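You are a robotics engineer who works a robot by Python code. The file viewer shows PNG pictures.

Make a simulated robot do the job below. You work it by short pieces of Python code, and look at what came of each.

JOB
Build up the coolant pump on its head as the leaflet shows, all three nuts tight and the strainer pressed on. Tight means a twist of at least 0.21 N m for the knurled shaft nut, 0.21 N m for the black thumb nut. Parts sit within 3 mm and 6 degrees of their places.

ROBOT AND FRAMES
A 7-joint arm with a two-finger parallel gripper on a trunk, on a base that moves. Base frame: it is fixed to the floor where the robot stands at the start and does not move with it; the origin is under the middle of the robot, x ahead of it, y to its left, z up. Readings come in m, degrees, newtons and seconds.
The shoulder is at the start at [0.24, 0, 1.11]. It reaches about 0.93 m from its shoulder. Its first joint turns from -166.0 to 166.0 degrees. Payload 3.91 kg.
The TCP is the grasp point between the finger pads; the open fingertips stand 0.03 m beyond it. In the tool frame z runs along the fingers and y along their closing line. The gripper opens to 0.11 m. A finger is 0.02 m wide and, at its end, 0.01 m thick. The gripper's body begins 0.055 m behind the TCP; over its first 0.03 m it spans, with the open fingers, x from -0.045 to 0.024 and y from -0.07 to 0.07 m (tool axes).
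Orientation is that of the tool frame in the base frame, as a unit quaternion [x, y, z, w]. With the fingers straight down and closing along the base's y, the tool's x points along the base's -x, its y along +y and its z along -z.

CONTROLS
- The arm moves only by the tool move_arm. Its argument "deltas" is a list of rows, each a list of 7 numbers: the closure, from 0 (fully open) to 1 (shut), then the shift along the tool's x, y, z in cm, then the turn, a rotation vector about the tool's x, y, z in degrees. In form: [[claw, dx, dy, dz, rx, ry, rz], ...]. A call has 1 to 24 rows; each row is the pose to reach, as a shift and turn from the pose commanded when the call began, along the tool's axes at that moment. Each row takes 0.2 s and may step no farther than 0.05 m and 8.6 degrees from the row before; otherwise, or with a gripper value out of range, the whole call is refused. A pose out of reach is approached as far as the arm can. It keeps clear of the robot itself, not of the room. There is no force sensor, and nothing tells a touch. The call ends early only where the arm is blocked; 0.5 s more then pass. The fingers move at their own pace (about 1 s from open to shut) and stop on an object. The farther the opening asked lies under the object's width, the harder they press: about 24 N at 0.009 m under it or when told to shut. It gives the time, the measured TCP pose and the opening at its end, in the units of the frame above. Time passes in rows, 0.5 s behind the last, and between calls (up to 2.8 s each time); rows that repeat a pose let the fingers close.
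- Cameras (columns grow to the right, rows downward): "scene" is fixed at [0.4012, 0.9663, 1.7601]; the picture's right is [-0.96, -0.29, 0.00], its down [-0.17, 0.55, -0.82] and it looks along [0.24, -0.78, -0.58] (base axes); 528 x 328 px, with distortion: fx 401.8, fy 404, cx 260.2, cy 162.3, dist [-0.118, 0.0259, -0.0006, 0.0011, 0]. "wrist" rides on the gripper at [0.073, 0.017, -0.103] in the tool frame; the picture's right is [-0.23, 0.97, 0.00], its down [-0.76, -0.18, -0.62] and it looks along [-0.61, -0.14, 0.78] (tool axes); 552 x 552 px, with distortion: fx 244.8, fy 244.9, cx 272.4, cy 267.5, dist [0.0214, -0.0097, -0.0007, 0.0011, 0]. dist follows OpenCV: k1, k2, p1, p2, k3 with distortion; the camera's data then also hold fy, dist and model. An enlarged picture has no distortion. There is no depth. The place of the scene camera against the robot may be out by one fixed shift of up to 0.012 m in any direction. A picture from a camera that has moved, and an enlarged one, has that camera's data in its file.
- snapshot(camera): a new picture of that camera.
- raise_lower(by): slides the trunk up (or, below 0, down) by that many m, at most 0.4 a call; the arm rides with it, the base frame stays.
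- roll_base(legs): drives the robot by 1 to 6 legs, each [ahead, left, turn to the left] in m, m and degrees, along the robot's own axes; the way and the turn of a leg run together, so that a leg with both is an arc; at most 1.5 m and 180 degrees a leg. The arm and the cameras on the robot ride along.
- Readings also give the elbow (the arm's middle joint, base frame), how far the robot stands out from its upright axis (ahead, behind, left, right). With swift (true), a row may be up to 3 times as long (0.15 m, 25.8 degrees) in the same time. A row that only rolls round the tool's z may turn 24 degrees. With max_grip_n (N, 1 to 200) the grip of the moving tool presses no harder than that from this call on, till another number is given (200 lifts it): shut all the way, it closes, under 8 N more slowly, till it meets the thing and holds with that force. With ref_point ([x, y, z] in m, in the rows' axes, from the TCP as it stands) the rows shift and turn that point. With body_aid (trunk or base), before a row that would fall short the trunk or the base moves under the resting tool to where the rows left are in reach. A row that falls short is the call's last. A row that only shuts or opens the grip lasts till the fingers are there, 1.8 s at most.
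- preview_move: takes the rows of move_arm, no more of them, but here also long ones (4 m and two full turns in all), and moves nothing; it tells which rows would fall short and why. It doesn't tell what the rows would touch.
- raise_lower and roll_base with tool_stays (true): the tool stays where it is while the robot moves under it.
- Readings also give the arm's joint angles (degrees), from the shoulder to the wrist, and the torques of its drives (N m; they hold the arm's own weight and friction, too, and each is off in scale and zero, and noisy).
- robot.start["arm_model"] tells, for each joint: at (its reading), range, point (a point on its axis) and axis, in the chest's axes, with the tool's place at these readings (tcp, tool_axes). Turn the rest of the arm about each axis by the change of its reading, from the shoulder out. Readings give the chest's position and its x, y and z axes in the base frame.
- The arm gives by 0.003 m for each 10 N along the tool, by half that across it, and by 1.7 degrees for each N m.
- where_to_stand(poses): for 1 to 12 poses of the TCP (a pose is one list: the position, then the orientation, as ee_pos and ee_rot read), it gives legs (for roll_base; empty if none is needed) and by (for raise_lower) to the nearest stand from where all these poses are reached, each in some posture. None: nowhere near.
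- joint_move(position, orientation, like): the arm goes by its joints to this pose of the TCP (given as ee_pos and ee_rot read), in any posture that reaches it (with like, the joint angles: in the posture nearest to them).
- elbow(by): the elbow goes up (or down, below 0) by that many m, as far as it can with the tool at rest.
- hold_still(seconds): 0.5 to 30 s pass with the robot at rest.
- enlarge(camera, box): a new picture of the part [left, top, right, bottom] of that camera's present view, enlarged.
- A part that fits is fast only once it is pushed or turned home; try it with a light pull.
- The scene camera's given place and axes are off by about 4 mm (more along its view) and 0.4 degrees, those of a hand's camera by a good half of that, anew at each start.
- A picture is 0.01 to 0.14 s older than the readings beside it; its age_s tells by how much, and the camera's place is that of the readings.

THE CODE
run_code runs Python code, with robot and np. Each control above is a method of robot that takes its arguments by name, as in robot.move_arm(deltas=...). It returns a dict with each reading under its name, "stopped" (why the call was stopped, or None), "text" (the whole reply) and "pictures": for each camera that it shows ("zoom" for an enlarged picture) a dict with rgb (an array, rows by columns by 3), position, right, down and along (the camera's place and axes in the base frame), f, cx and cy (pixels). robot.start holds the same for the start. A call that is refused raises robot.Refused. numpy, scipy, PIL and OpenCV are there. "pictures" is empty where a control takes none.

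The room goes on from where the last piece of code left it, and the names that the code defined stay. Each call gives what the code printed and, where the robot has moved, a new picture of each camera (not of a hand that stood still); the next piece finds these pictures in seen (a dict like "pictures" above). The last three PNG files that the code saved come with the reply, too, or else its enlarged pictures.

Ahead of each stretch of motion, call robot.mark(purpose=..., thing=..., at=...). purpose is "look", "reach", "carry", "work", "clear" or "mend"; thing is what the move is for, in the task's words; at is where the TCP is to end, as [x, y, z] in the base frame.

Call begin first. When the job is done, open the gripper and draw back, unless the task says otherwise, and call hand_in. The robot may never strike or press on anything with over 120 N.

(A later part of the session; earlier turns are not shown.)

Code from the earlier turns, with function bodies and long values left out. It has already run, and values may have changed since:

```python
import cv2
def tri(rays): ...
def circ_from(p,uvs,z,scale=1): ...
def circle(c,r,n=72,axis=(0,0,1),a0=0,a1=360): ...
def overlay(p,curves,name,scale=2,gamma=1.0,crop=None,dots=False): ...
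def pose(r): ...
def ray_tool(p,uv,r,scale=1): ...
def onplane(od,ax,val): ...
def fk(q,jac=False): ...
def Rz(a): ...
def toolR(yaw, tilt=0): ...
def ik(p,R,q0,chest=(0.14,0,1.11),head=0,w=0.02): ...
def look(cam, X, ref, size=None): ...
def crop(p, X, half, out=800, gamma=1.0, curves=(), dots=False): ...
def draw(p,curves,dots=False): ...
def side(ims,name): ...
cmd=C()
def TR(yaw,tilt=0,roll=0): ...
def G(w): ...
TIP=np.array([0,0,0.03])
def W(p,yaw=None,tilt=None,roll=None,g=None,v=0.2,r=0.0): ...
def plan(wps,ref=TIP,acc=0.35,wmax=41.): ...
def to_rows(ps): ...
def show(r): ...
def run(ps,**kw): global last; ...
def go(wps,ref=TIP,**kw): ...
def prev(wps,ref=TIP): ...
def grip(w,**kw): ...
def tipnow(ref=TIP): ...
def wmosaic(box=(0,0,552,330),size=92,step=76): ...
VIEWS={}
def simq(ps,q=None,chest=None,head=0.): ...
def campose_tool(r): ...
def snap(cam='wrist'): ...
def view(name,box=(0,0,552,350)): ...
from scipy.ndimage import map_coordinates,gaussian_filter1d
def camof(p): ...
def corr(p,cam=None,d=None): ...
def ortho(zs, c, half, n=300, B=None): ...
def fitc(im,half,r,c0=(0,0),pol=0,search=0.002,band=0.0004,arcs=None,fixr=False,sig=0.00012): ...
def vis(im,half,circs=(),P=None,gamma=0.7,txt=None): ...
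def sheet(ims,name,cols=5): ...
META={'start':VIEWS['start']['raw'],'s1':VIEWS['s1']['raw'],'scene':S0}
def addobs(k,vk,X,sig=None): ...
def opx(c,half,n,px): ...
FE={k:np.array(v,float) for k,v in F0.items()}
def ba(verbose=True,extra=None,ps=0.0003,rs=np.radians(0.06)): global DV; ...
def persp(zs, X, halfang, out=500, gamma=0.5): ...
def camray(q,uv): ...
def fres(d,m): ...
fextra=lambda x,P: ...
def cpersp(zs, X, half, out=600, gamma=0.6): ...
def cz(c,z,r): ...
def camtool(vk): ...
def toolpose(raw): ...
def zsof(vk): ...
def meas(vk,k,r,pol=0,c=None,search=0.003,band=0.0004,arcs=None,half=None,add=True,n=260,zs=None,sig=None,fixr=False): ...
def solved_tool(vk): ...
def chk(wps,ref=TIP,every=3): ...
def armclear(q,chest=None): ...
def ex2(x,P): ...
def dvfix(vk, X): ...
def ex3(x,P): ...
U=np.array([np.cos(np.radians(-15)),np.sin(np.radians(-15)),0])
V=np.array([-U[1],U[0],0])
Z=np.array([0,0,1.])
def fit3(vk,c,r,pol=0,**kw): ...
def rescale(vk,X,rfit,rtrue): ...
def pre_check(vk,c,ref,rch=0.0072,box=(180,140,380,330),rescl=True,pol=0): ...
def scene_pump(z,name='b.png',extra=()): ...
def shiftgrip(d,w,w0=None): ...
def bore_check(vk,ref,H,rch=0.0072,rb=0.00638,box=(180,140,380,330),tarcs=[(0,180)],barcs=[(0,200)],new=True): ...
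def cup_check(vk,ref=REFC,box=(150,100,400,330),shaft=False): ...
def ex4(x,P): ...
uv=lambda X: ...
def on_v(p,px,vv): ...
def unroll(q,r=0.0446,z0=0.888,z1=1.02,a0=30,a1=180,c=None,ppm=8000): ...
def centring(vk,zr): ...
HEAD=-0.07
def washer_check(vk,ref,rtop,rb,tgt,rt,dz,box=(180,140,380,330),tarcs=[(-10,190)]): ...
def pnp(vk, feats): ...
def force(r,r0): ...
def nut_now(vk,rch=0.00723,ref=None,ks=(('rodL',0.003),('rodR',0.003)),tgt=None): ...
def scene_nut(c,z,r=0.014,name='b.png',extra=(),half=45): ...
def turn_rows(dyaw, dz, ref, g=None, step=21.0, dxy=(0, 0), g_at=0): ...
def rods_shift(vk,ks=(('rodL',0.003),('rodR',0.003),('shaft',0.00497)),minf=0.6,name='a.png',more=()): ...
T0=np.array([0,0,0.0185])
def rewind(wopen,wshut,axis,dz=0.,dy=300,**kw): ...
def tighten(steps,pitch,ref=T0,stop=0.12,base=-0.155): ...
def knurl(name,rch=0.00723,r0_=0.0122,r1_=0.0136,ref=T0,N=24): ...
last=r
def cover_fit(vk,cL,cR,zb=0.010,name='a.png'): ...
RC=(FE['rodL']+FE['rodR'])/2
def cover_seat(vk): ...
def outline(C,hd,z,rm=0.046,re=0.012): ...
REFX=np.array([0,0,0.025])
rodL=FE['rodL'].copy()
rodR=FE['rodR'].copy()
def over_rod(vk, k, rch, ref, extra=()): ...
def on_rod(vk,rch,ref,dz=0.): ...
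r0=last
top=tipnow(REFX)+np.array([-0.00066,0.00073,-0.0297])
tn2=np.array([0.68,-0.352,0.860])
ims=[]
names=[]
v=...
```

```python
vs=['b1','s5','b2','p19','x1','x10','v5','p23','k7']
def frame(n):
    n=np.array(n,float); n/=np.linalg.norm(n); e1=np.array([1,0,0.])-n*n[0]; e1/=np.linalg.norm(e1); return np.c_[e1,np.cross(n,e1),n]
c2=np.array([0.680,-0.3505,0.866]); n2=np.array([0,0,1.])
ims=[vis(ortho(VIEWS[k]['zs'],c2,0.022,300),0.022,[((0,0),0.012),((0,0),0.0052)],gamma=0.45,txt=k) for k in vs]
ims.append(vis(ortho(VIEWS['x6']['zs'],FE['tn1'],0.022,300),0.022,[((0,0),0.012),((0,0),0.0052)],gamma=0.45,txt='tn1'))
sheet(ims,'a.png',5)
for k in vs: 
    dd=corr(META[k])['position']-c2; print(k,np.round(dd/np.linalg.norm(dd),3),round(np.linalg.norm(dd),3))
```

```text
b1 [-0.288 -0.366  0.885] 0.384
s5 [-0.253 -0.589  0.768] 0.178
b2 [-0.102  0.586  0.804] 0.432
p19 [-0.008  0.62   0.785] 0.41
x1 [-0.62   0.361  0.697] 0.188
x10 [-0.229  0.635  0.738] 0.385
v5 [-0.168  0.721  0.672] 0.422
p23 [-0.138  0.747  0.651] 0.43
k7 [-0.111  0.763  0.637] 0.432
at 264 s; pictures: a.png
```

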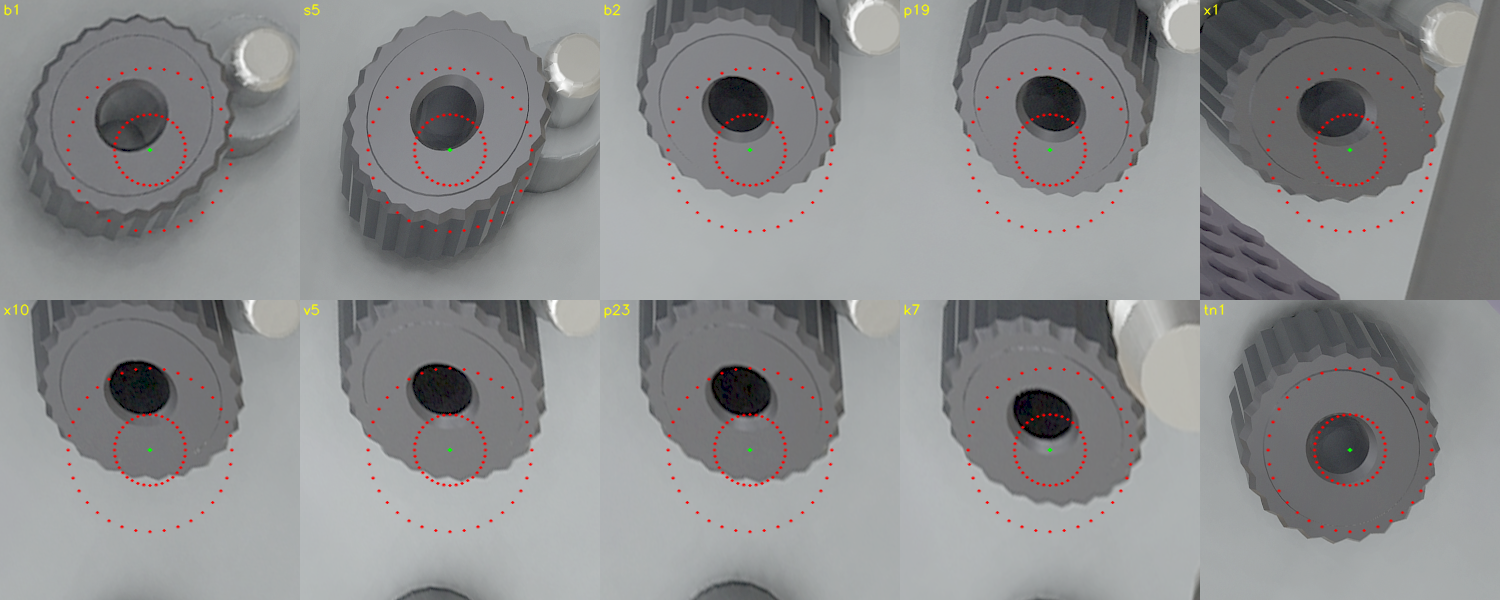

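```python
from scipy.optimize import minimize
def ridge_img(k,c,half=0.02,n=400):
    im=ortho(VIEWS[k]['zs'],c,half,n).astype(np.float32).mean(2); g=np.log(im+10)
    return np.clip(cv2.GaussianBlur(g,(0,0),4)-cv2.GaussianBlur(g,(0,0),1.2),-0.01,0.04)
def groove_fit(k,c,n0,r=0.0115,half=0.02,n=400,free_n=True,RI=None,dz=False):
    RI=ridge_img(k,c,half,n) if RI is None else RI; cam=corr(META[k])['position']; s=2*half/n; a=np.radians(np.arange(0,360,2.))
    def sc(x,im):
        F=frame([x[2],x[3],1]); P=c+[x[0],x[1],0]+r*(1+x[4])*(np.outer(np.cos(a),F[:,0])+np.outer(np.sin(a),F[:,1]))
        Q=cam+(P-cam)*((c[2]-cam[2])/(P[:,2]-cam[2]))[:,None]-c
        return map_coordinates(im,[(n-1)/2-Q[:,1]/s,(n-1)/2+Q[:,0]/s],order=1).mean()
    best=None; sm=cv2.GaussianBlur(RI,(0,0),1.5); n0=np.array(n0)/n0[2]
    cand=[(sc([dx,dy,n0[0],n0[1],0],sm),dx,dy) for dx in np.arange(-0.002,0.0021,0.0002) for dy in np.arange(-0.002,0.0021,0.0002)]; _,dx,dy=max(cand)
    S=np.array([0.0003,0.0003,0.05,0.05,0.01]); x=np.array([dx,dy,n0[0],n0[1],0])
    for im in (sm,RI):
        f=lambda y:-sc(x+y*S,im)+0.002*((x+y*S)[4]/0.02)**2
        o=minimize(f,np.zeros(5),method='Nelder-Mead',options=dict(initial_simplex=np.vstack([np.zeros(5),np.eye(5)]),xatol=1e-3,fatol=1e-7,maxiter=1500)); x=x+o.x*S
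    nn=np.array([x[2],x[3],1]); nn/=np.linalg.norm(nn)
    return c+[x[0],x[1],0],nn,x[4],sc(x,RI)
c2=np.array([0.6790,-0.3445,0.865]); rays=[]; ims=[]
for k in ['b1','s5','b2','p19','p1','p4','x1','x10']:
    X,nn,ds,scv=groove_fit(k,c2,[-0.17,-0.12,1]); print(k,np.round(X,4),np.round(nn,3),'tilt %.1f dir %.0f'%(np.degrees(np.arccos(nn[2])),np.degrees(np.arctan2(nn[1],nn[0]))),round(ds,3),round(scv,4))
    rays.append((corr(META[k])['position'],X)); ims.append(draw(cpersp(VIEWS[k]['zs'],X,0.02,330,0.45),[circle(X,0.0115,36,nn),circle(X,0.0052,24,nn)],True))
sheet(ims,'a.png',4)
A=np.zeros((3,3));b=np.zeros(3)
for o_,X in rays:
    dd=(X-o_)/np.linalg.norm(X-o_); M=np.eye(3)-np.outer(dd,dd); A+=M; b+=M@o_
print(np.linalg.solve(A,b))
```

```text
b1 [ 0.6776 -0.3451  0.865 ] [-0.149 -0.078  0.986] tilt 9.7 dir -152 -0.003 0.0397
s5 [ 0.6798 -0.3443  0.865 ] [-0.162 -0.08   0.983] tilt 10.4 dir -154 0.001 0.0397
b2 [ 0.6783 -0.3451  0.865 ] [-0.169 -0.085  0.982] tilt 10.9 dir -153 0.002 0.0324
p19 [ 0.6801 -0.3452  0.865 ] [-0.17  -0.088  0.981] tilt 11.0 dir -153 -0.0 0.0303
p1 [ 0.6792 -0.3428  0.865 ] [-0.16  -0.095  0.983] tilt 10.7 dir -149 0.001 0.0301
p4 [ 0.6784 -0.3445  0.865 ] [-0.155 -0.081  0.985] tilt 10.1 dir -152 -0.0 0.0304
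x1 [ 0.6787 -0.3453  0.865 ] [-0.154 -0.106  0.982] tilt 10.8 dir -145 -0.004 0.0233
x10 [ 0.6789 -0.3428  0.865 ] [-0.162 -0.098  0.982] tilt 10.9 dir -149 -0.0 0.0269
[ 0.679  -0.3447  0.8645]
at 264 s; pictures: a.png
```

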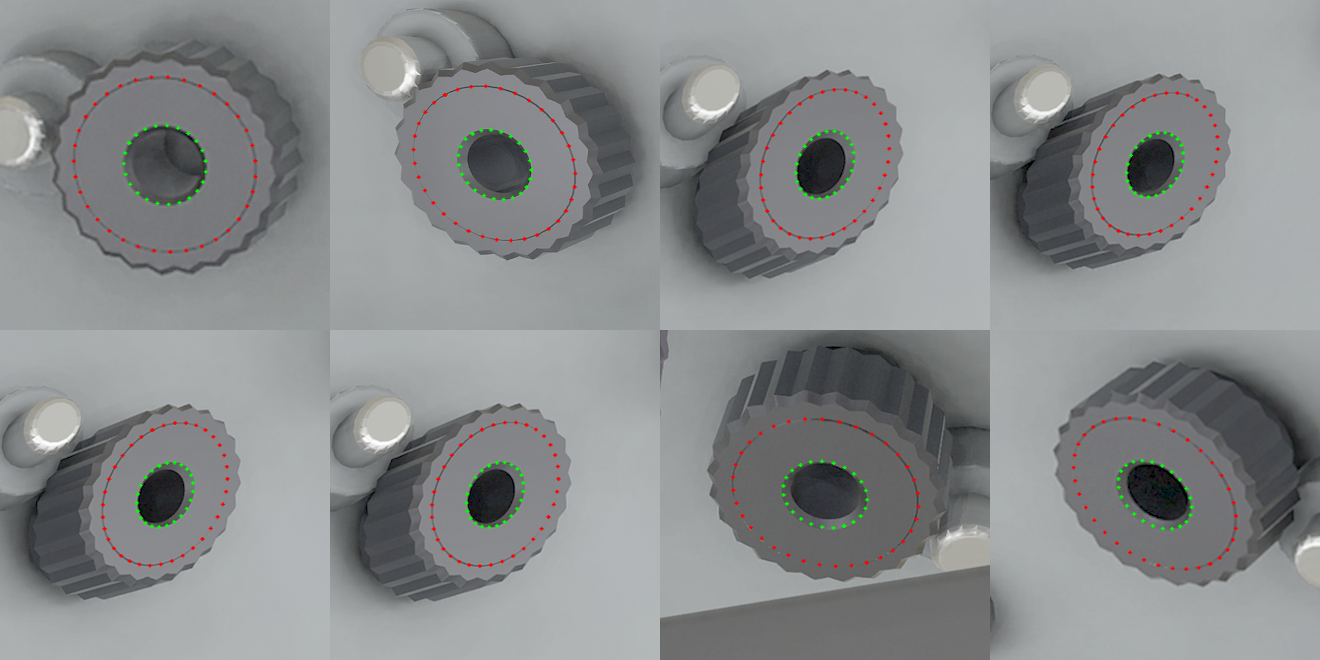

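```python
TN2=np.array([0.6790,-0.3445,0.8648]); N2=np.array([-0.161,-0.086,0.983]); N2/=np.linalg.norm(N2)
tn1=FE['tn1'].copy(); c0=tipnow(T0)
wps=[W(c0+[0,0,0.04],v=0.12,r=0.02),W(np.r_[(RC-0.2*V)[:2],1.075],yaw=215,g=G(0.046),r=0.08),W(tn1+[0,0,0.085],yaw=335,r=0.04),W(tn1+[-0.0005,0,0.022],yaw=345,v=0.12)]
ps=plan(wps,T0,wmax=80); o=simq(ps,head=HEAD)
for (p_,a,g),(q,e) in zip(ps,o):
    x=p_+TR(*a)@TIP; print(np.round([(x-RC)@U,(x-RC)@V,x[2]],3),round(a[0]),np.round(q),round(armclear(q),3))
print(robot.preview_move(deltas=to_rows(ps))['text'])
```

```text
[-0.002 -0.064  1.028] 165 [-48. 103.  83. 119.  75.  90. 123.] 0.228
[-0.002 -0.064  1.047] 165 [-48. 104.  81. 118.  73.  91. 124.] 0.246
[-0.001 -0.087  1.062] 174 [-45. 107.  80. 117.  70.  91. 113.] 0.261
[-0.001 -0.125  1.062] 187 [-40. 109.  82. 116.  69.  89.  95.] 0.264
[-0.    -0.162  1.061] 202 [-35. 112.  84. 115.  67.  86.  77.] 0.268
[-0.    -0.194  1.053] 217 [-30. 114.  87. 114.  66.  83.  60.] 0.269
[ 0.    -0.222  1.042] 232 [-25. 116.  90. 113.  66.  80.  42.] 0.268
[ 0.001 -0.246  1.029] 247 [-21. 117.  94. 112.  65.  77.  25.] 0.266
[ 0.001 -0.269  1.013] 262 [-16. 118.  98. 110.  65.  74.   9.] 0.264
[ 0.001 -0.291  0.998] 278 [-12. 119. 102. 109.  65.  71.  -8.] 0.262
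[ 0.001 -0.313  0.982] 293 [ -7. 119. 106. 107.  65.  68. -24.] 0.262
[ 0.002 -0.335  0.966] 308 [ -2. 119. 110. 105.  64.  66. -40.] 0.263
[ 0.002 -0.356  0.948] 323 [  3. 119. 113. 103.  64.  64. -56.] 0.263
[ 0.002 -0.37   0.924] 335 [  7. 118. 117. 101.  64.  61. -69.] 0.257
[ 0.002 -0.374  0.899] 341 [  9. 116. 120. 100.  66.  58. -76.] 0.247
[ 0.002 -0.375  0.88 ] 344 [ 10. 115. 122. 100.  67.  57. -79.] 0.237
[ 0.002 -0.375  0.874] 345 [ 10. 114. 123. 100.  67.  56. -80.] 0.234
would fall short: row 17 (row 17: joint 7 at its end (1 is at the shoulder); short by 0.002 m and 102.0 degrees; another posture of the arm reaches the last pose; with body_aid the robot looks for a place from which the rows are in reach)
at 264 s; pictures: scene, wrist
```

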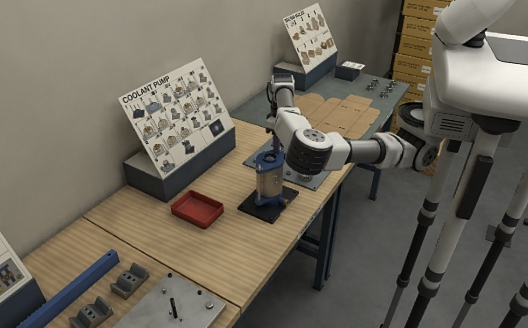

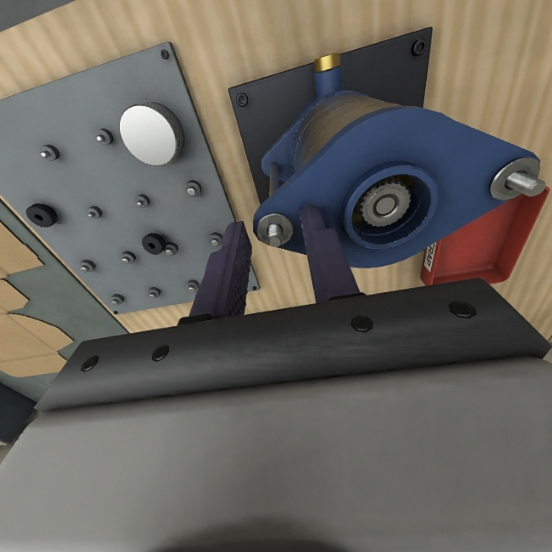

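```python
wps=[W(c0+[0,0,0.04],v=0.12,r=0.02),W(np.r_[(RC-0.2*V)[:2],1.075],yaw=215,g=G(0.046),r=0.08),W(tn1+[0,0,0.085],yaw=331,r=0.04),W(tn1+[-0.0005,0,0.022],yaw=340,v=0.12)]
ps=plan(wps,T0,wmax=80); t=robot.preview_move(deltas=to_rows(ps))['text']; print(t)
if 'every row is in reach' in t:
    robot.mark(purpose='reach',thing='black thumb nut',at=[float(tn1[0]),float(tn1[1]),0.882])
    run(ps,swift=True)
    v=view('t1'); META['t1']=v['raw']; p,R=toolpose(v['raw'])
    X,nn,ds,scv=groove_fit('t1',tn1,[0,0,1]); print(X,nn,ds,scv,'in tool',R.T@(X-p)*1e3)
    X2,rr,f_,im=fit3('t1',tn1,0.0052,0,n=450,search=0.002,band=0.0003); print(X2,rr,f_)
    fs=[(tn1,X)];ims=[]
    for k,r__ in (('pegA',0.002),('pegB',0.002),('w1',0.002),('w2',0.002)):
        X_,r2,f2,i2=fit3('t1',FE[k],r__,0,n=225,search=0.002,band=0.0004); ims.append(i2); print(k,(X_-FE[k])*1e3,r2,f2)
        if f2>0.5: fs.append((FE[k],X_))
    print(pnp('t1',fs)*1e3)
    side([draw(cpersp(v['zs'],X,0.025,450,0.45),[circle(X,0.0115,36,nn)],True),im,np.vstack([np.hstack(ims[:2]),np.hstack(ims[2:])])],'a.png')
    q=scene_pump(1.02)
```

```text
every row is in reach
t 267.8 tcp [ 0.5785 -0.4435  0.9029] err mm [-1.4 -2.1 -1.2] deg [ 0.17  0.32 -0.28] open 0.0458 stopped None
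   q [4.0, 103.3, 110.2, 99.4, 78.9, 68.5, -78.6] elbow [0.6002, -0.1027, 1.2337] chest z 1.1655 tau [-0.23, 16.96, -9.73, -2.31, 0.1, -0.22, -0.12]
[ 0.5803 -0.4418  0.8636] [0.0011 0.0051 1.    ] -1.9494649404927945e-07 0.039999995 in tool [-0.0868 -1.4725 41.0431]
[ 0.5803 -0.4417  0.8636] 0.005256909936954151 1.0
pegA [-0.4472 -1.741   0.    ] 0.0018620041401327266 0.3888888888888889
pegB [-0.133   2.1621  0.    ] 0.001928047107258037 0.3333333333333333
w1 [-0.4687 -0.0265  0.    ] 0.0020496731961559653 0.5111111111111111
w2 [-0.5442 -0.9014  0.    ] 0.00214111276419832 0.3111111111111111
[ 0.2576  0.2545 -0.1032]
at 268 s; pictures: scene, wrist, a.png, b.png
```

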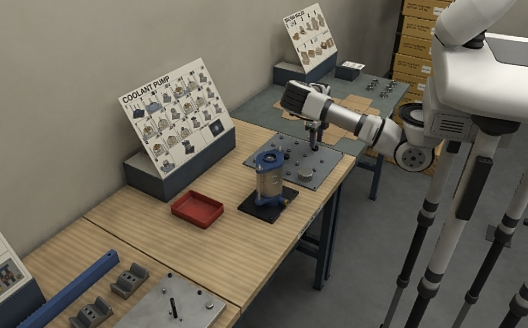

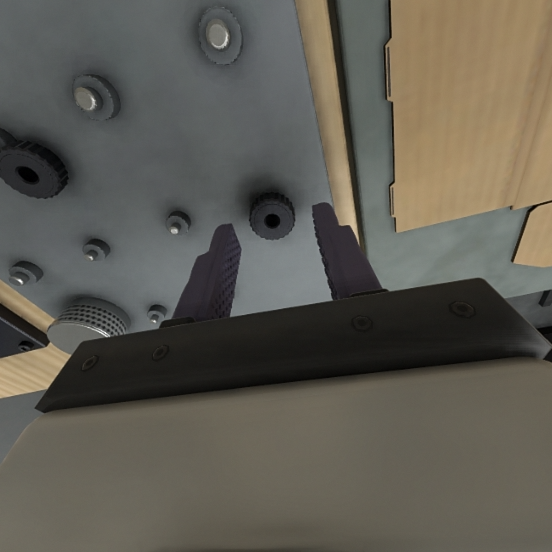

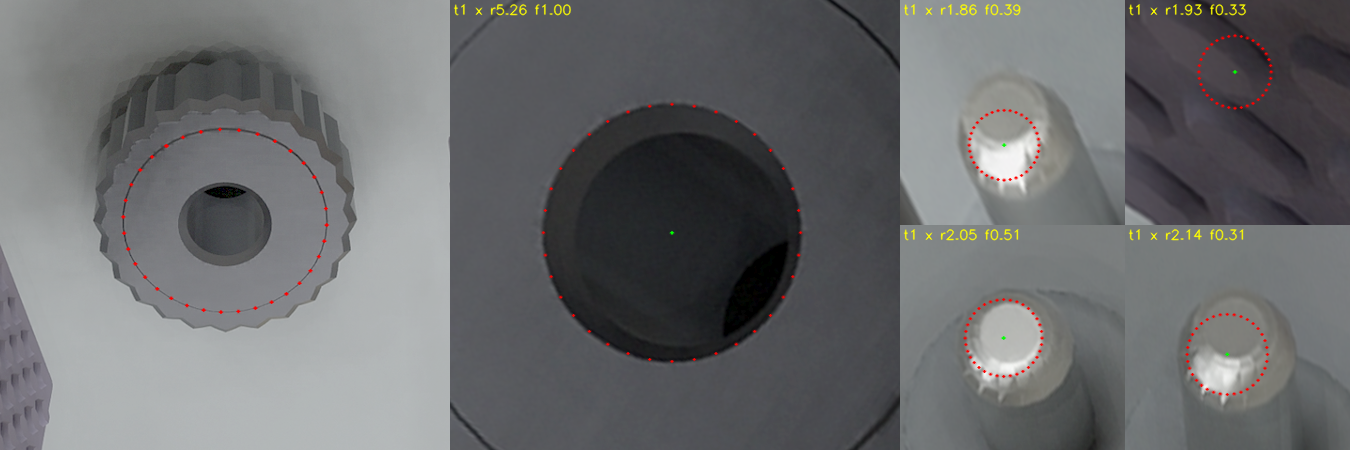

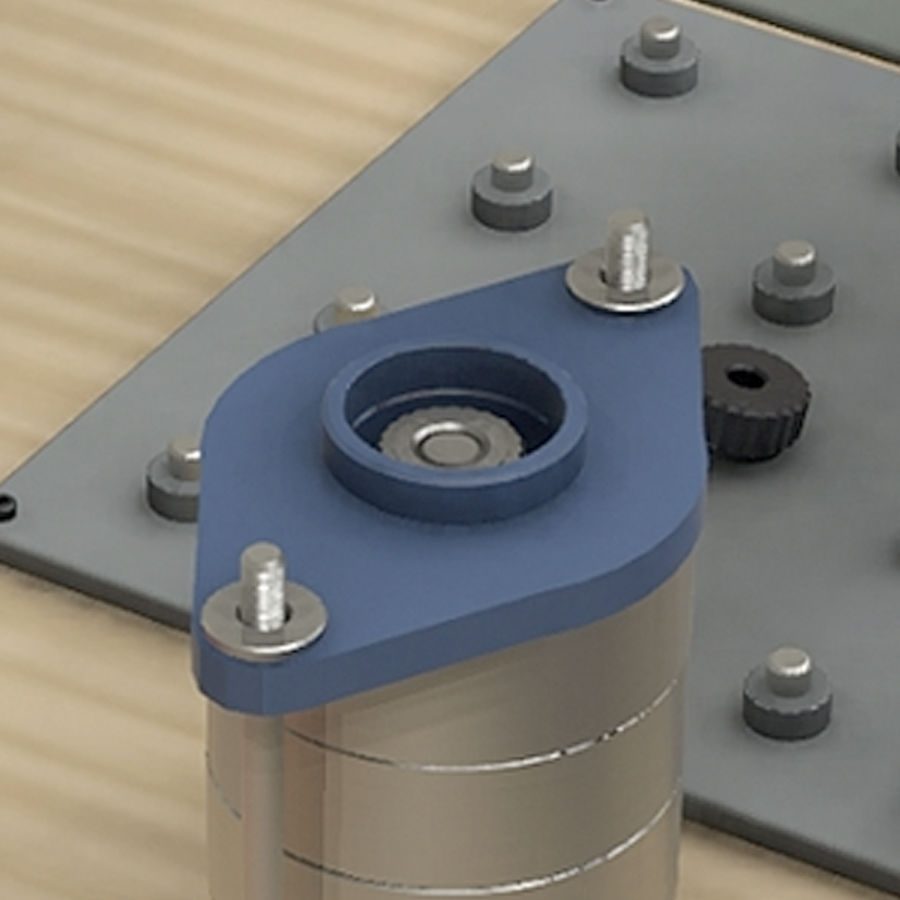

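```python
d=R.T@(X-p)-np.array([0,0.0002,0.0185]); c=tipnow(T0)+cmd.R@d
go([W(c,g=G(0.040),v=0.07)],T0)
grip(0.019)
v=view('t2',(200,150,360,310)); META['t2']=v['raw']; p,R=toolpose(v['raw'])
X2,rr,f_,im=fit3('t2',p+R@T0,0.00525,0,n=450,search=0.002,band=0.0003)
X,nn,ds,scv=groove_fit('t2',X2,[0,0,1]); inh=R.T@(X-p); print('in tool',inh*1e3,R.T@(X2-p)*1e3,rr,f_,'normal in tool',R.T@nn,ds,scv)
side([im,draw(cpersp(v['zs'],X,0.025,450,0.45),[circle(X,0.0115,36,nn)],True)],'b.png')
c1=tipnow(T0); hov=rodL+[0,0,0.028]-0.013*TR(463)[:,0]
wps=[W(c1+[0,0,0.025],v=0.08,r=0.008),W(np.r_[(RC-0.22*V)[:2],1.08],yaw=400,r=0.08),W(np.r_[(RC-0.04*V)[:2],1.078],yaw=448,r=0.03),W(hov,yaw=463,v=0.15)]
ps=plan(wps,T0,wmax=80); o=simq(ps,head=HEAD)
for (p_,a,g),(q,e) in zip(ps,o):
    x=p_+TR(*a)@np.array([0,0,0.0345]); print(np.round([(x-RC)@U,(x-RC)@V,x[2]],3),round(a[0]),np.round(q),round(armclear(q),3))
print(robot.preview_move(deltas=to_rows(ps))['text'])
```

```text
t 268.9 tcp [ 0.5805 -0.4405  0.8805] err mm [ 0.1 -0.7 -1.1] deg [0.19 0.43 0.3 ] open 0.0401 stopped None
   q [4.3, 101.5, 112.2, 99.0, 80.8, 66.8, -79.5] elbow [0.6007, -0.1054, 1.2236] chest z 1.1655 tau [-0.44, 17.51, -9.84, -1.77, 0.04, -0.16, -0.13]
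t 270.1 tcp [ 0.5805 -0.4404  0.8806] err mm [ 0.1 -0.6 -1. ] deg [0.19 0.43 0.3 ] open 0.029 stopped None
   q [4.3, 101.5, 112.2, 99.0, 80.8, 66.8, -79.5] elbow [0.6007, -0.1054, 1.2236] chest z 1.1655 tau [-0.43, 17.2, -9.72, -1.95, -0.01, -0.21, -0.14]
in tool [-0.1406 -0.0236 18.5013] [-0.204  -0.0236 18.5019] 0.005288771172662719 0.9666666666666667 normal in tool [-0.0018 -0.0053 -1.    ] 0.00014750580642088323 0.03927631
[ 0.002 -0.373  0.854] 340 [  4. 102. 112.  99.  81.  67. -80.] 0.178
[ 0.002 -0.372  0.87 ] 340 [  4. 104. 110. 100.  79.  68. -80.] 0.187
[ 0.001 -0.356  0.893] 347 [  1. 106. 109. 103.  77.  69. -85.] 0.199
[ 0.001 -0.332  0.923] 356 [ -4. 110. 106. 106.  74.  70. -92.] 0.215
[ 0.001 -0.307  0.954] 366 [ -8. 114. 104. 108.  71.  71. -99.] 0.232
[ 0.001 -0.283  0.985] 375 [ -13.  117.  101.  110.   67.   72. -106.] 0.251
[ 0.    -0.257  1.016] 385 [ -18.  121.   98.  111.   63.   73. -112.] 0.269
[ 0.    -0.226  1.041] 396 [ -24.  124.   95.  112.   59.   73. -118.] 0.283
[ 0.    -0.19   1.057] 407 [ -31.  127.   94.  114.   56.   73. -124.] 0.287
[ 0.    -0.151  1.063] 418 [ -37.  129.   93.  115.   54.   73. -129.] 0.281
[ 0.    -0.111  1.063] 429 [ -43.  130.   93.  116.   53.   71. -134.] 0.271
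[-0.    -0.071  1.062] 440 [ -49.  132.   94.  116.   52.   70. -139.] 0.267
[ 0.001 -0.035  1.06 ] 448 [ -53.  132.   95.  116.   52.   70. -142.] 0.267
[ 0.002 -0.004  1.056] 454 [ -56.  132.   96.  115.   52.   69. -143.] 0.268
[0.004 0.025 1.052] 459 [ -58.  132.   98.  114.   52.   69. -144.] 0.259
[0.006 0.046 1.048] 462 [ -60.  131.   99.  112.   53.   69. -144.] 0.254
[0.006 0.052 1.047] 463 [ -60.  131.  100.  112.   53.   69. -144.] 0.252
every row is in reach
at 270 s; pictures: scene, wrist, b.png
```

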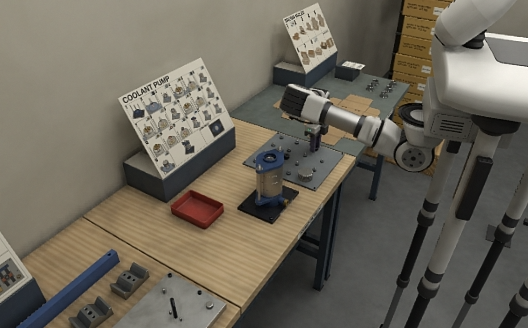

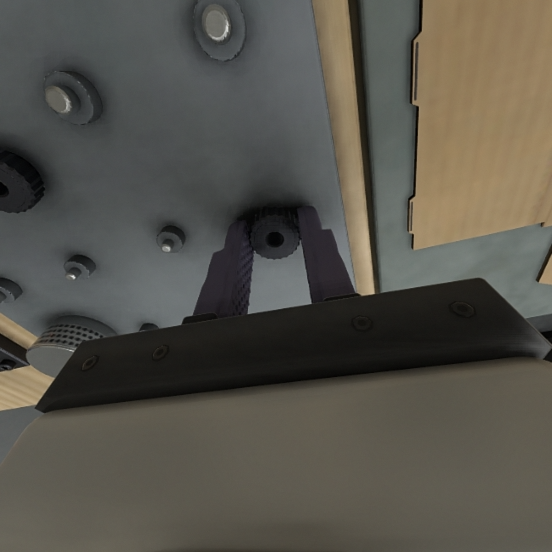

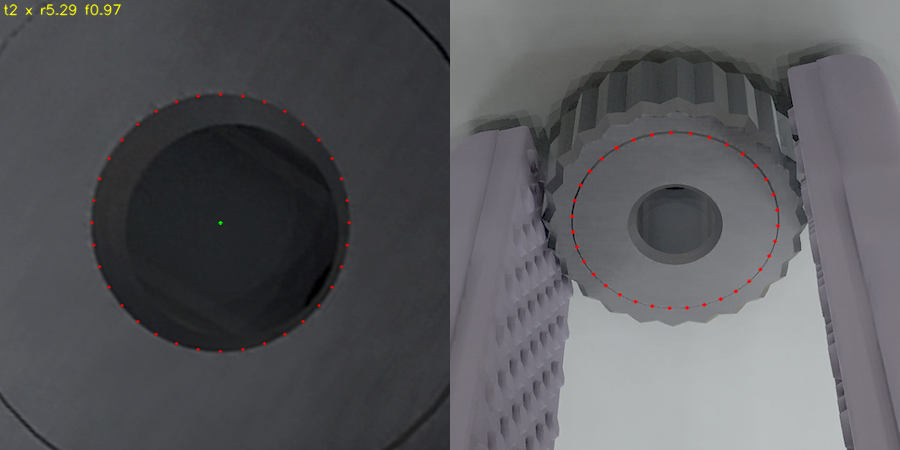

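```python
robot.mark(purpose='carry',thing='black thumb nut',at=[float(rodL[0]),float(rodL[1]),1.06])
run(ps,swift=True)
def nut_over(vk,k,ref,rch=0.005255,name='a.png'):
    v=view(vk); META[vk]=v['raw']; p,R=toolpose(v['raw']); cam=corr(META[vk])['position']
    X,rr,f_,im=fit3(vk,p+R@ref,rch,0,n=300,search=0.001,band=0.0002); ims=[im]; fs=[]
    print('nut r',round(rr*1e3,3),round(f_,2),'in tool',np.round(R.T@(X-p)*1e3,2))
    L=[('rodL',FE['rodL'],0.00297),('rodR',FE['rodR'],0.00297),('shaft',FE['shaft']+[0,0,0.0008],0.00723),('washer',FE[k]-[0,0,0.0131],0.01037)]
    for kk,c,r_ in L:
        try:
            Y,r2,f2,i2=fit3(vk,c,r_,0,n=300,search=0.0025,band=0.0002); ims.append(i2); print('  ',kk,np.round((Y-c)*1e3,2),round(r2*1e3,3),round(f2,2))
            if f2>0.6 and abs(r2-r_)<0.00013 and kk!='washer': fs.append((c,Y,kk))
        except Exception as e: print('  ',kk,'-')
    side(ims,name); sh=pnp(vk,[f[:2] for f in fs]); T_=FE[k]-sh
    for c,Y,kk in fs:
        if kk==k: T_=cam+(Y-cam)*(T_[2]-cam[2])/(Y[2]-cam[2])
    print('shift',np.round(sh*1e3,2),'rod - nut',np.round((T_-X)*1e3,2)); return T_-X
NT=np.array([0.0002,0.0001,0.0178])
d=nut_over('t3','rodL',NT)
```

```text
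t 273.9 tcp [ 0.6964 -0.0298  1.0805] err mm [ 1.7  0.3 -1.4] deg [ 0.    0.   -0.02] open 0.029 stopped None
   q [-60.8, 108.0, 83.5, 111.8, 71.1, 89.1, -155.0] elbow [0.4503, 0.2329, 1.2805] chest z 1.1654 tau [-0.09, 13.78, -9.88, -3.15, 0.07, -0.19, -0.14]
nut r 5.248 0.93 in tool [ 0.11  0.11 17.8 ]
   rodL [ 0.94 -0.12  0.  ] 2.97 0.69
   rodR [-1.55 -2.24  0.  ] 2.935 0.62
   shaft [ 1.05 -0.13  0.  ] 7.247 0.57
   washer [ 0.84 -0.53  0.  ] 10.419 0.93
shift [-0.12 -1.27 -2.89] rod - nut [ -4.63  13.8  -25.16]
at 274 s; pictures: scene, wrist, a.png
```

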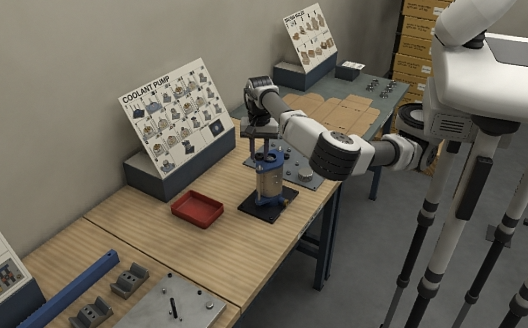

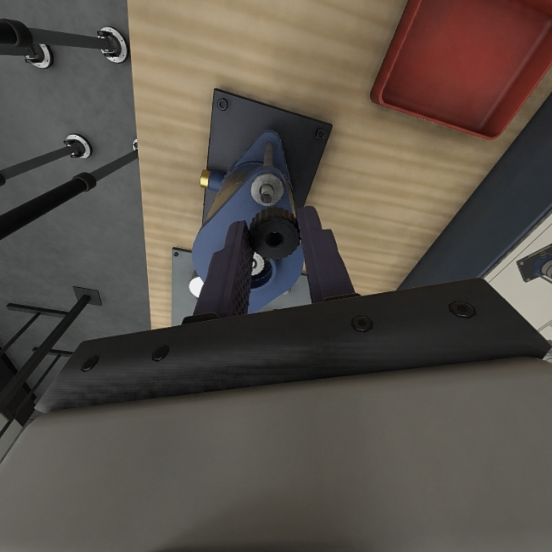

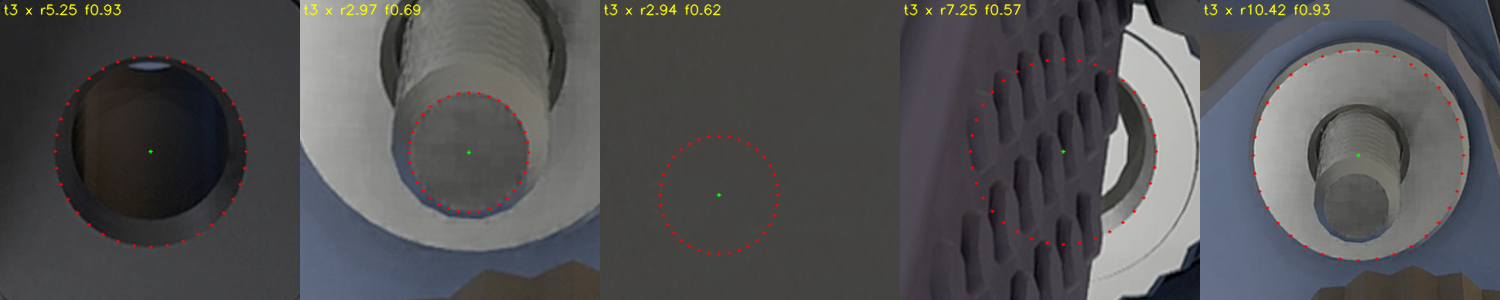

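```python
r0=last; top=tipnow(T0)+np.array([-0.00468,0.0127,-0.0277])
go([W(top+[0,0,0.0215],v=0.06,r=0.003),W(top+[0,0,0.008],v=0.025)],T0); force(last,r0)
def in_bore(vk,ref,dz,name='a.png',rch=0.005255):
    v=view(vk,(200,150,360,310)); META[vk]=v['raw']; p,R=toolpose(v['raw'])
    X,rr,f_,im=fit3(vk,p+R@ref,rch,0,n=400,search=0.001,band=0.0002)
    print('nut in tool',np.round(R.T@(X-p)*1e3,2),round(rr*1e3,3),round(f_,2),'nut top',np.round(X,4))
    B=np.c_[R[:,1],R[:,0],-R[:,2]]; o=ortho(v['zs'],X-[0,0,dz],0.009,450,B)
    side([im,vis(o,0.009,[((0,0),0.003)],gamma=0.4),cpersp(v['zs'],X,0.025,450,0.45)['rgb']],name); return X
X=in_bore('t4',NT,0.0087)
zz=scene_nut(rodL,1.0434+0.0007,0.015,extra=[cz(rodL,1.0223,0.011)])
```

```text
t 275.4 tcp [ 0.6912 -0.0167  1.0623] err mm [1.1 0.7 0.1] deg [ 0.02 -0.16 -0.09] open 0.029 stopped None
   q [-62.8, 106.7, 85.2, 113.7, 73.0, 87.5, -154.3] elbow [0.4373, 0.2428, 1.2719] chest z 1.1653 tau [0.27, 13.5, -10.49, -1.92, -0.67, 0.06, -0.12]
   hand pushes with F [-3.7 -1.2  1.5] tau7 0.02
nut in tool [ 0.56  0.17 17.8 ] 5.245 1.0 nut top [ 0.6919 -0.0177  1.0427]
at 275 s; pictures: scene, wrist, a.png, b.png
```

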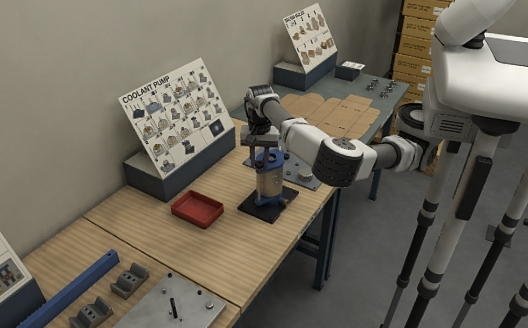

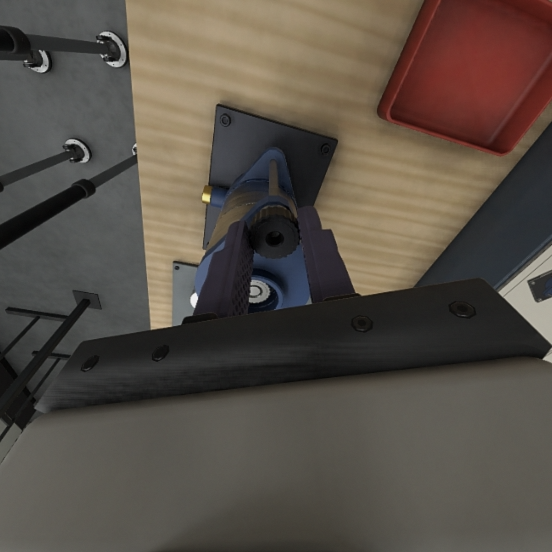

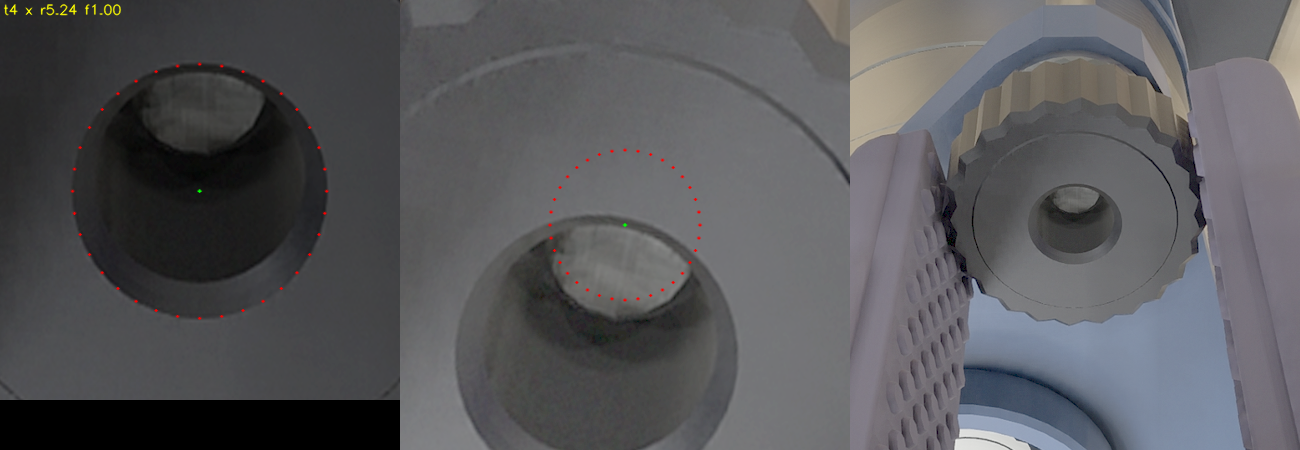

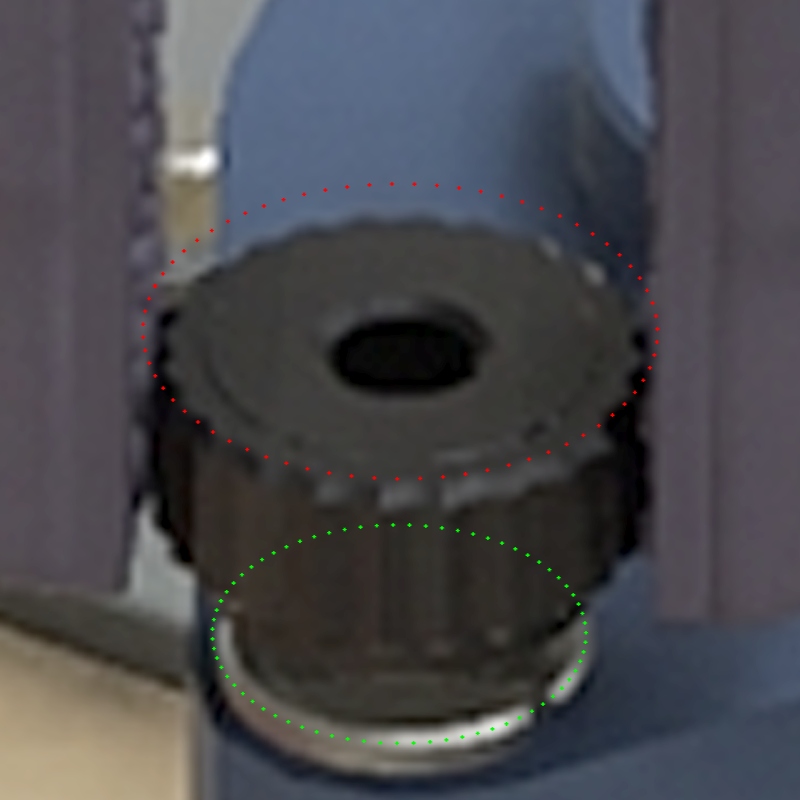

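```python
r1=last; top=top+np.array([0.0003,0.0003,0])
robot.mark(purpose='work',thing='black thumb nut',at=[float(rodL[0]),float(rodL[1]),1.056])
go([W(top+[0,0,0.0055],v=0.01)],T0); force(last,r0)
def bore_depth(vk,ref,name='a.png',rch=0.005255,box=(200,150,360,310),show_=True):
    # depth of the rod tip under the nut's top, from the tip's far edge in the bore
    if vk not in VIEWS: v=view(vk,box); META[vk]=v['raw']
    v=VIEWS[vk]; p,R=toolpose(v['raw']); cam=corr(META[vk])['position']
    X,rr,f_,im=fit3(vk,p+R@ref,rch,0,n=400,search=0.0012,band=0.0002)
    e=cam-X; h=e[2]; e[2]=0; L=np.linalg.norm(e); e/=L; B=np.c_[np.cross(e,Z),e,Z]
    o=ortho(v['zs'],X,0.007,420,B); g=np.log(o.astype(float).mean(2)+8); pr=gaussian_filter1d(g[:,195:225].mean(1),2); y=(209.5-np.arange(420))*0.014/420
    dg=np.gradient(pr); m=(y>-0.0035)&(y<0.0032); i=np.where(m)[0][np.argmin(dg[m])]; ye=y[i]
    dep=h*(ye+0.00295)/(L-ye)
    print(vk,'nut in tool',np.round(R.T@(X-p)*1e3,2),'r',round(rr*1e3,3),'tip edge',round(ye*1e3,2),'depth %.2f'%(dep*1e3),'nut top %.4f'%(1.0354+dep))
    o=vis(o,0.007,gamma=0.45,txt=vk); cv2.line(o,(180,int(i)),(240,int(i)),(255,0,0),1); return dep,o,X
d4,o4,_=bore_depth('t4',NT); d5,o5,_=bore_depth('t5',NT); side([o4,o5],'a.png')
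```

```text
t 276.0 tcp [ 0.6912 -0.0167  1.0623] err mm [0.8 0.4 2.6] deg [ 0.02 -0.16 -0.02] open 0.029 stopped None
   q [-62.7, 106.6, 85.2, 113.7, 73.1, 87.5, -154.3] elbow [0.4373, 0.2428, 1.2719] chest z 1.1655 tau [0.34, 12.01, -7.74, -1.56, -0.52, 0.03, -0.13]
   hand pushes with F [-2.8 -1.  -5.8] tau7 0.01
t4 nut in tool [ 0.56  0.17 17.8 ] r 5.245 tip edge 1.58 depth 7.50 nut top 1.0429
t5 nut in tool [ 0.59  0.18 17.8 ] r 5.243 tip edge 1.58 depth 7.50 nut top 1.0429
at 276 s; pictures: scene, wrist, a.png
```

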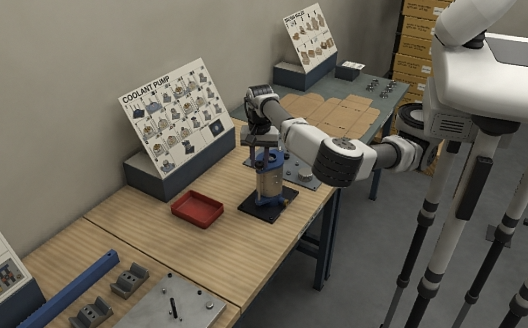

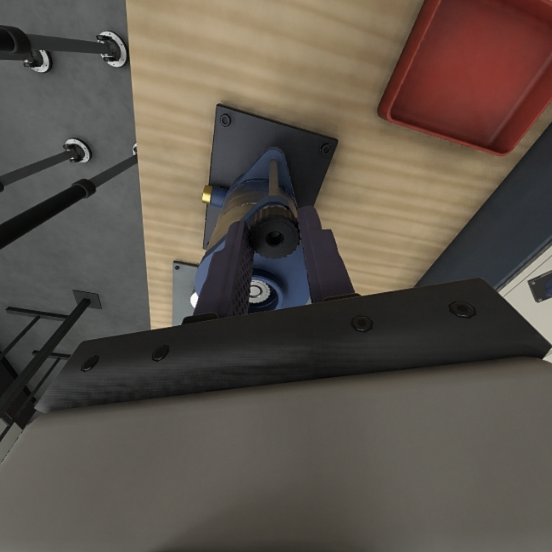

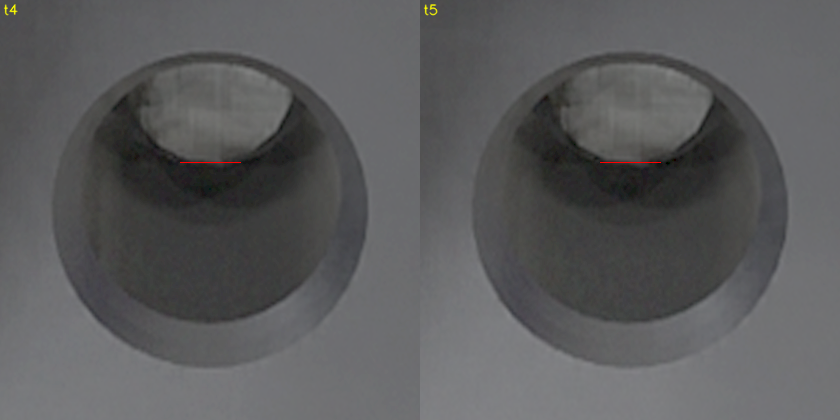

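```python
NT=np.array([0.0005,0.0002,0.0178])
r=run(turn_rows(-312,0,NT,step=23.5),swift=True); force(last,r0)
d6,o6,_=bore_depth('t6',NT); side([o5,o6],'a.png')
```

```text
t 279.7 tcp [ 0.6911 -0.0179  1.0594] err mm [ 0.3 -0.9 -0.3] deg [-0.14 -0.08  0.18] open 0.0289 stopped None
   q [-60.8, 94.0, 77.8, 113.6, 81.2, 99.5, 154.9] elbow [0.4506, 0.2496, 1.1988] chest z 1.1683 tau [-0.45, 14.03, -10.02, -1.32, 0.06, -0.07, -0.1]
   hand pushes with F [-2.1 -0.1  0.1] tau7 0.04
t6 nut in tool [ 0.6  0.1 17.8] r 5.258 tip edge 0.95 depth 6.37 nut top 1.0418
at 280 s; pictures: scene, wrist, a.png
```

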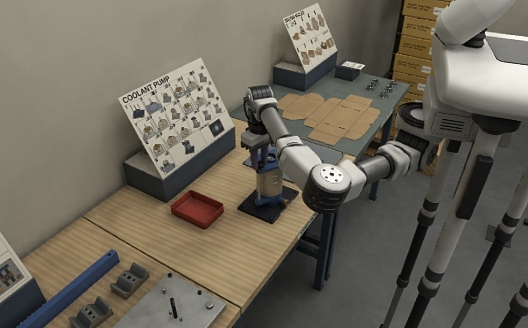

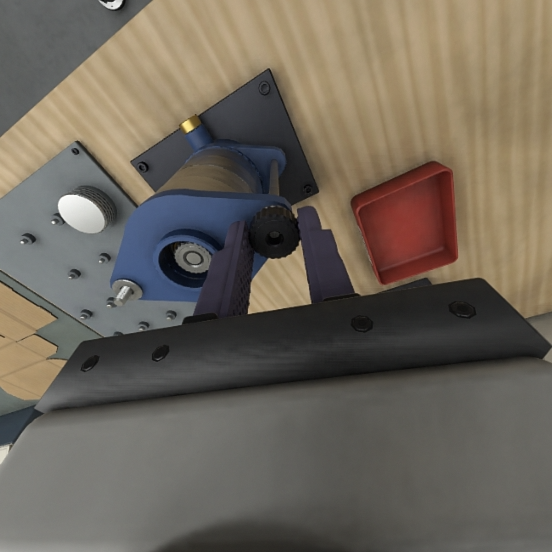

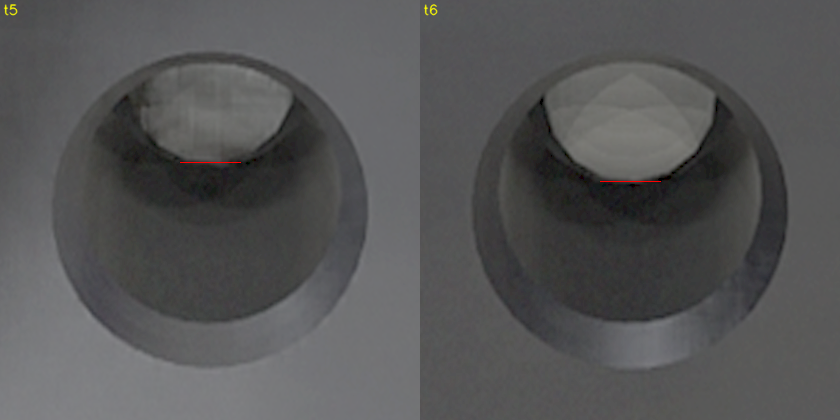

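```python
AXL=tipnow(NT)[:2].copy(); NT=np.array([0,0.0001,0.0178])
def stroke(vk,axis,dy=312,turn=312):
    rewind(0.038,0.019,axis,dy=dy)
    rg=last
    run(turn_rows(-turn,-0.00125*turn/360,T0,step=23.5),swift=True); force(last,rg)
    return bore_depth(vk,NT)
d7,o7,_=stroke('t7',AXL)
ims=[o6,o7]
if d7>0.0048 and last['joint torques'][6]<-0.03:
    d8,o8,_=stroke('t8',AXL); ims.append(o8)
side(ims,'a.png')
zz=scene_nut(rodL,1.0354+0.0042,0.015,extra=[cz(rodL,1.0223,0.011)])
```

```text
t 284.3 tcp [ 0.6914 -0.0167  1.0601] err mm [ 1.  -0.1  0.4] deg [0.   0.   0.24] open 0.029 stopped None
   q [-63.0, 109.6, 87.4, 113.7, 71.0, 84.5, -153.5] elbow [0.4344, 0.2381, 1.2879] chest z 1.1647 tau [-0.2, 13.13, -9.66, -2.39, -0.14, -0.19, -0.08]
t 288.0 tcp [ 0.6917 -0.0167  1.0587] err mm [ 1.3 -0.1  0.1] deg [-0.14 -0.08 -0.32] open 0.0286 stopped None
   q [-60.7, 92.5, 77.3, 113.9, 82.4, 100.4, 155.1] elbow [0.4585, 0.2498, 1.1938] chest z 1.1695 tau [-1.37, 13.82, -9.53, -0.37, -0.44, 0.61, -0.11]
   hand pushes with F [-5.1  1.6  1. ] tau7 -0.03
t7 nut in tool [ 0.61  0.07 17.8 ] r 5.273 tip edge 0.35 depth 5.33 nut top 1.0407
t 292.3 tcp [ 0.6903 -0.0166  1.0588] err mm [-0.1 -0.   0.2] deg [ 0.09 -0.07  0.32] open 0.0293 stopped None
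   q [-62.9, 109.8, 87.9, 113.8, 71.1, 84.0, -153.6] elbow [0.4389, 0.2372, 1.2887] chest z 1.1666 tau [-0.4, 13.22, -9.45, -3.12, -0.17, 0.03, -0.08]
t 296.0 tcp [ 0.6902 -0.0157  1.0574] err mm [-0.2  0.9 -0.1] deg [-0.22  0.06 -0.07] open 0.0291 stopped None
   q [-60.9, 93.5, 77.5, 113.8, 81.6, 99.9, 155.0] elbow [0.4547, 0.2494, 1.1947] chest z 1.167 tau [-0.29, 14.19, -10.22, -1.47, 0.04, -0.12, -0.12]
   hand pushes with F [-0.7 -1.   1.6] tau7 -0.04
t8 nut in tool [-0.69  0.04 17.8 ] r 5.277 tip edge -0.25 depth 4.28 nut top 1.0397
at 296 s; pictures: scene, wrist, a.png, b.png
```

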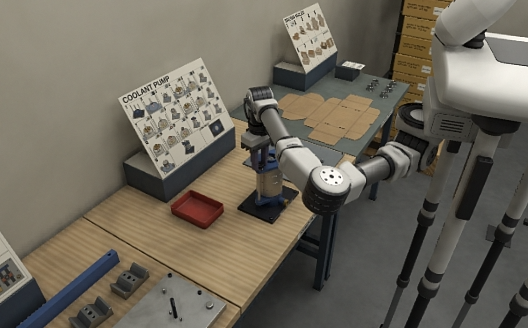

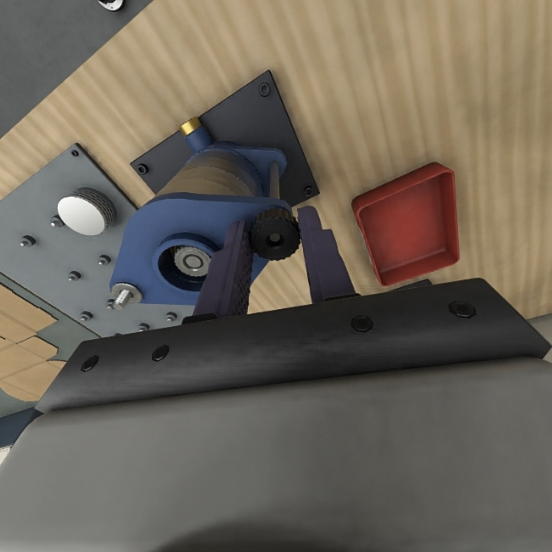

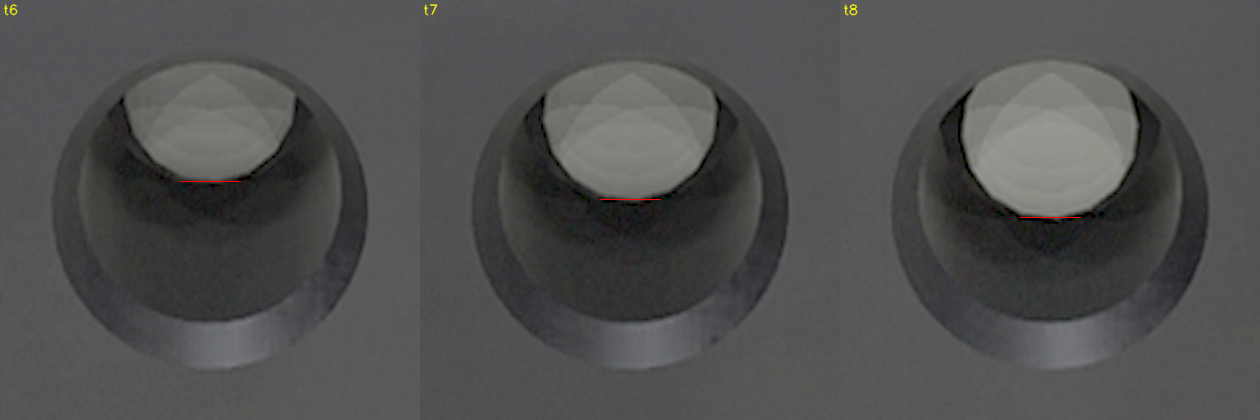

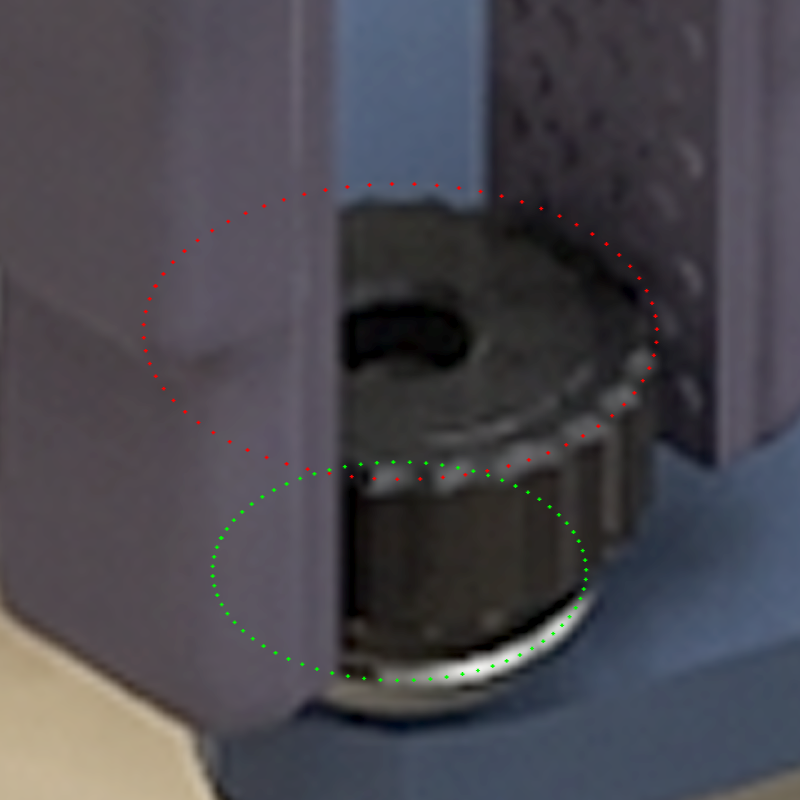

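```python
d9,o9,_=stroke('t9',AXL); side([o8,o9],'a.png')
q=scene_pump(1.02)
```

```text
t 300.5 tcp [ 0.6909 -0.0166  1.0588] err mm [ 0.5 -0.   1.3] deg [-0.25  0.05  0.32] open 0.0284 stopped None
   q [-63.0, 111.3, 88.8, 113.7, 69.8, 82.6, -152.9] elbow [0.4333, 0.2329, 1.2972] chest z 1.1665 tau [0.17, 13.18, -9.14, -2.59, -0.46, 0.19, -0.13]
t 304.1 tcp [ 0.6915 -0.0168  1.0569] err mm [ 1.1 -0.2  0.4] deg [-0.09 -0.33 -0.07] open 0.0286 stopped None
   q [-61.1, 93.8, 78.0, 114.1, 81.7, 99.0, 155.0] elbow [0.4537, 0.2514, 1.2021] chest z 1.1678 tau [-0.94, 13.47, -8.81, -0.75, -0.61, 0.6, -0.09]
   hand pushes with F [-3.4  1.1 -0.3] tau7 0.04
t9 nut in tool [ 0.37  0.11 17.8 ] r 5.257 tip edge -0.95 depth 3.13 nut top 1.0385
at 304 s; pictures: scene, wrist, a.png, b.png
```

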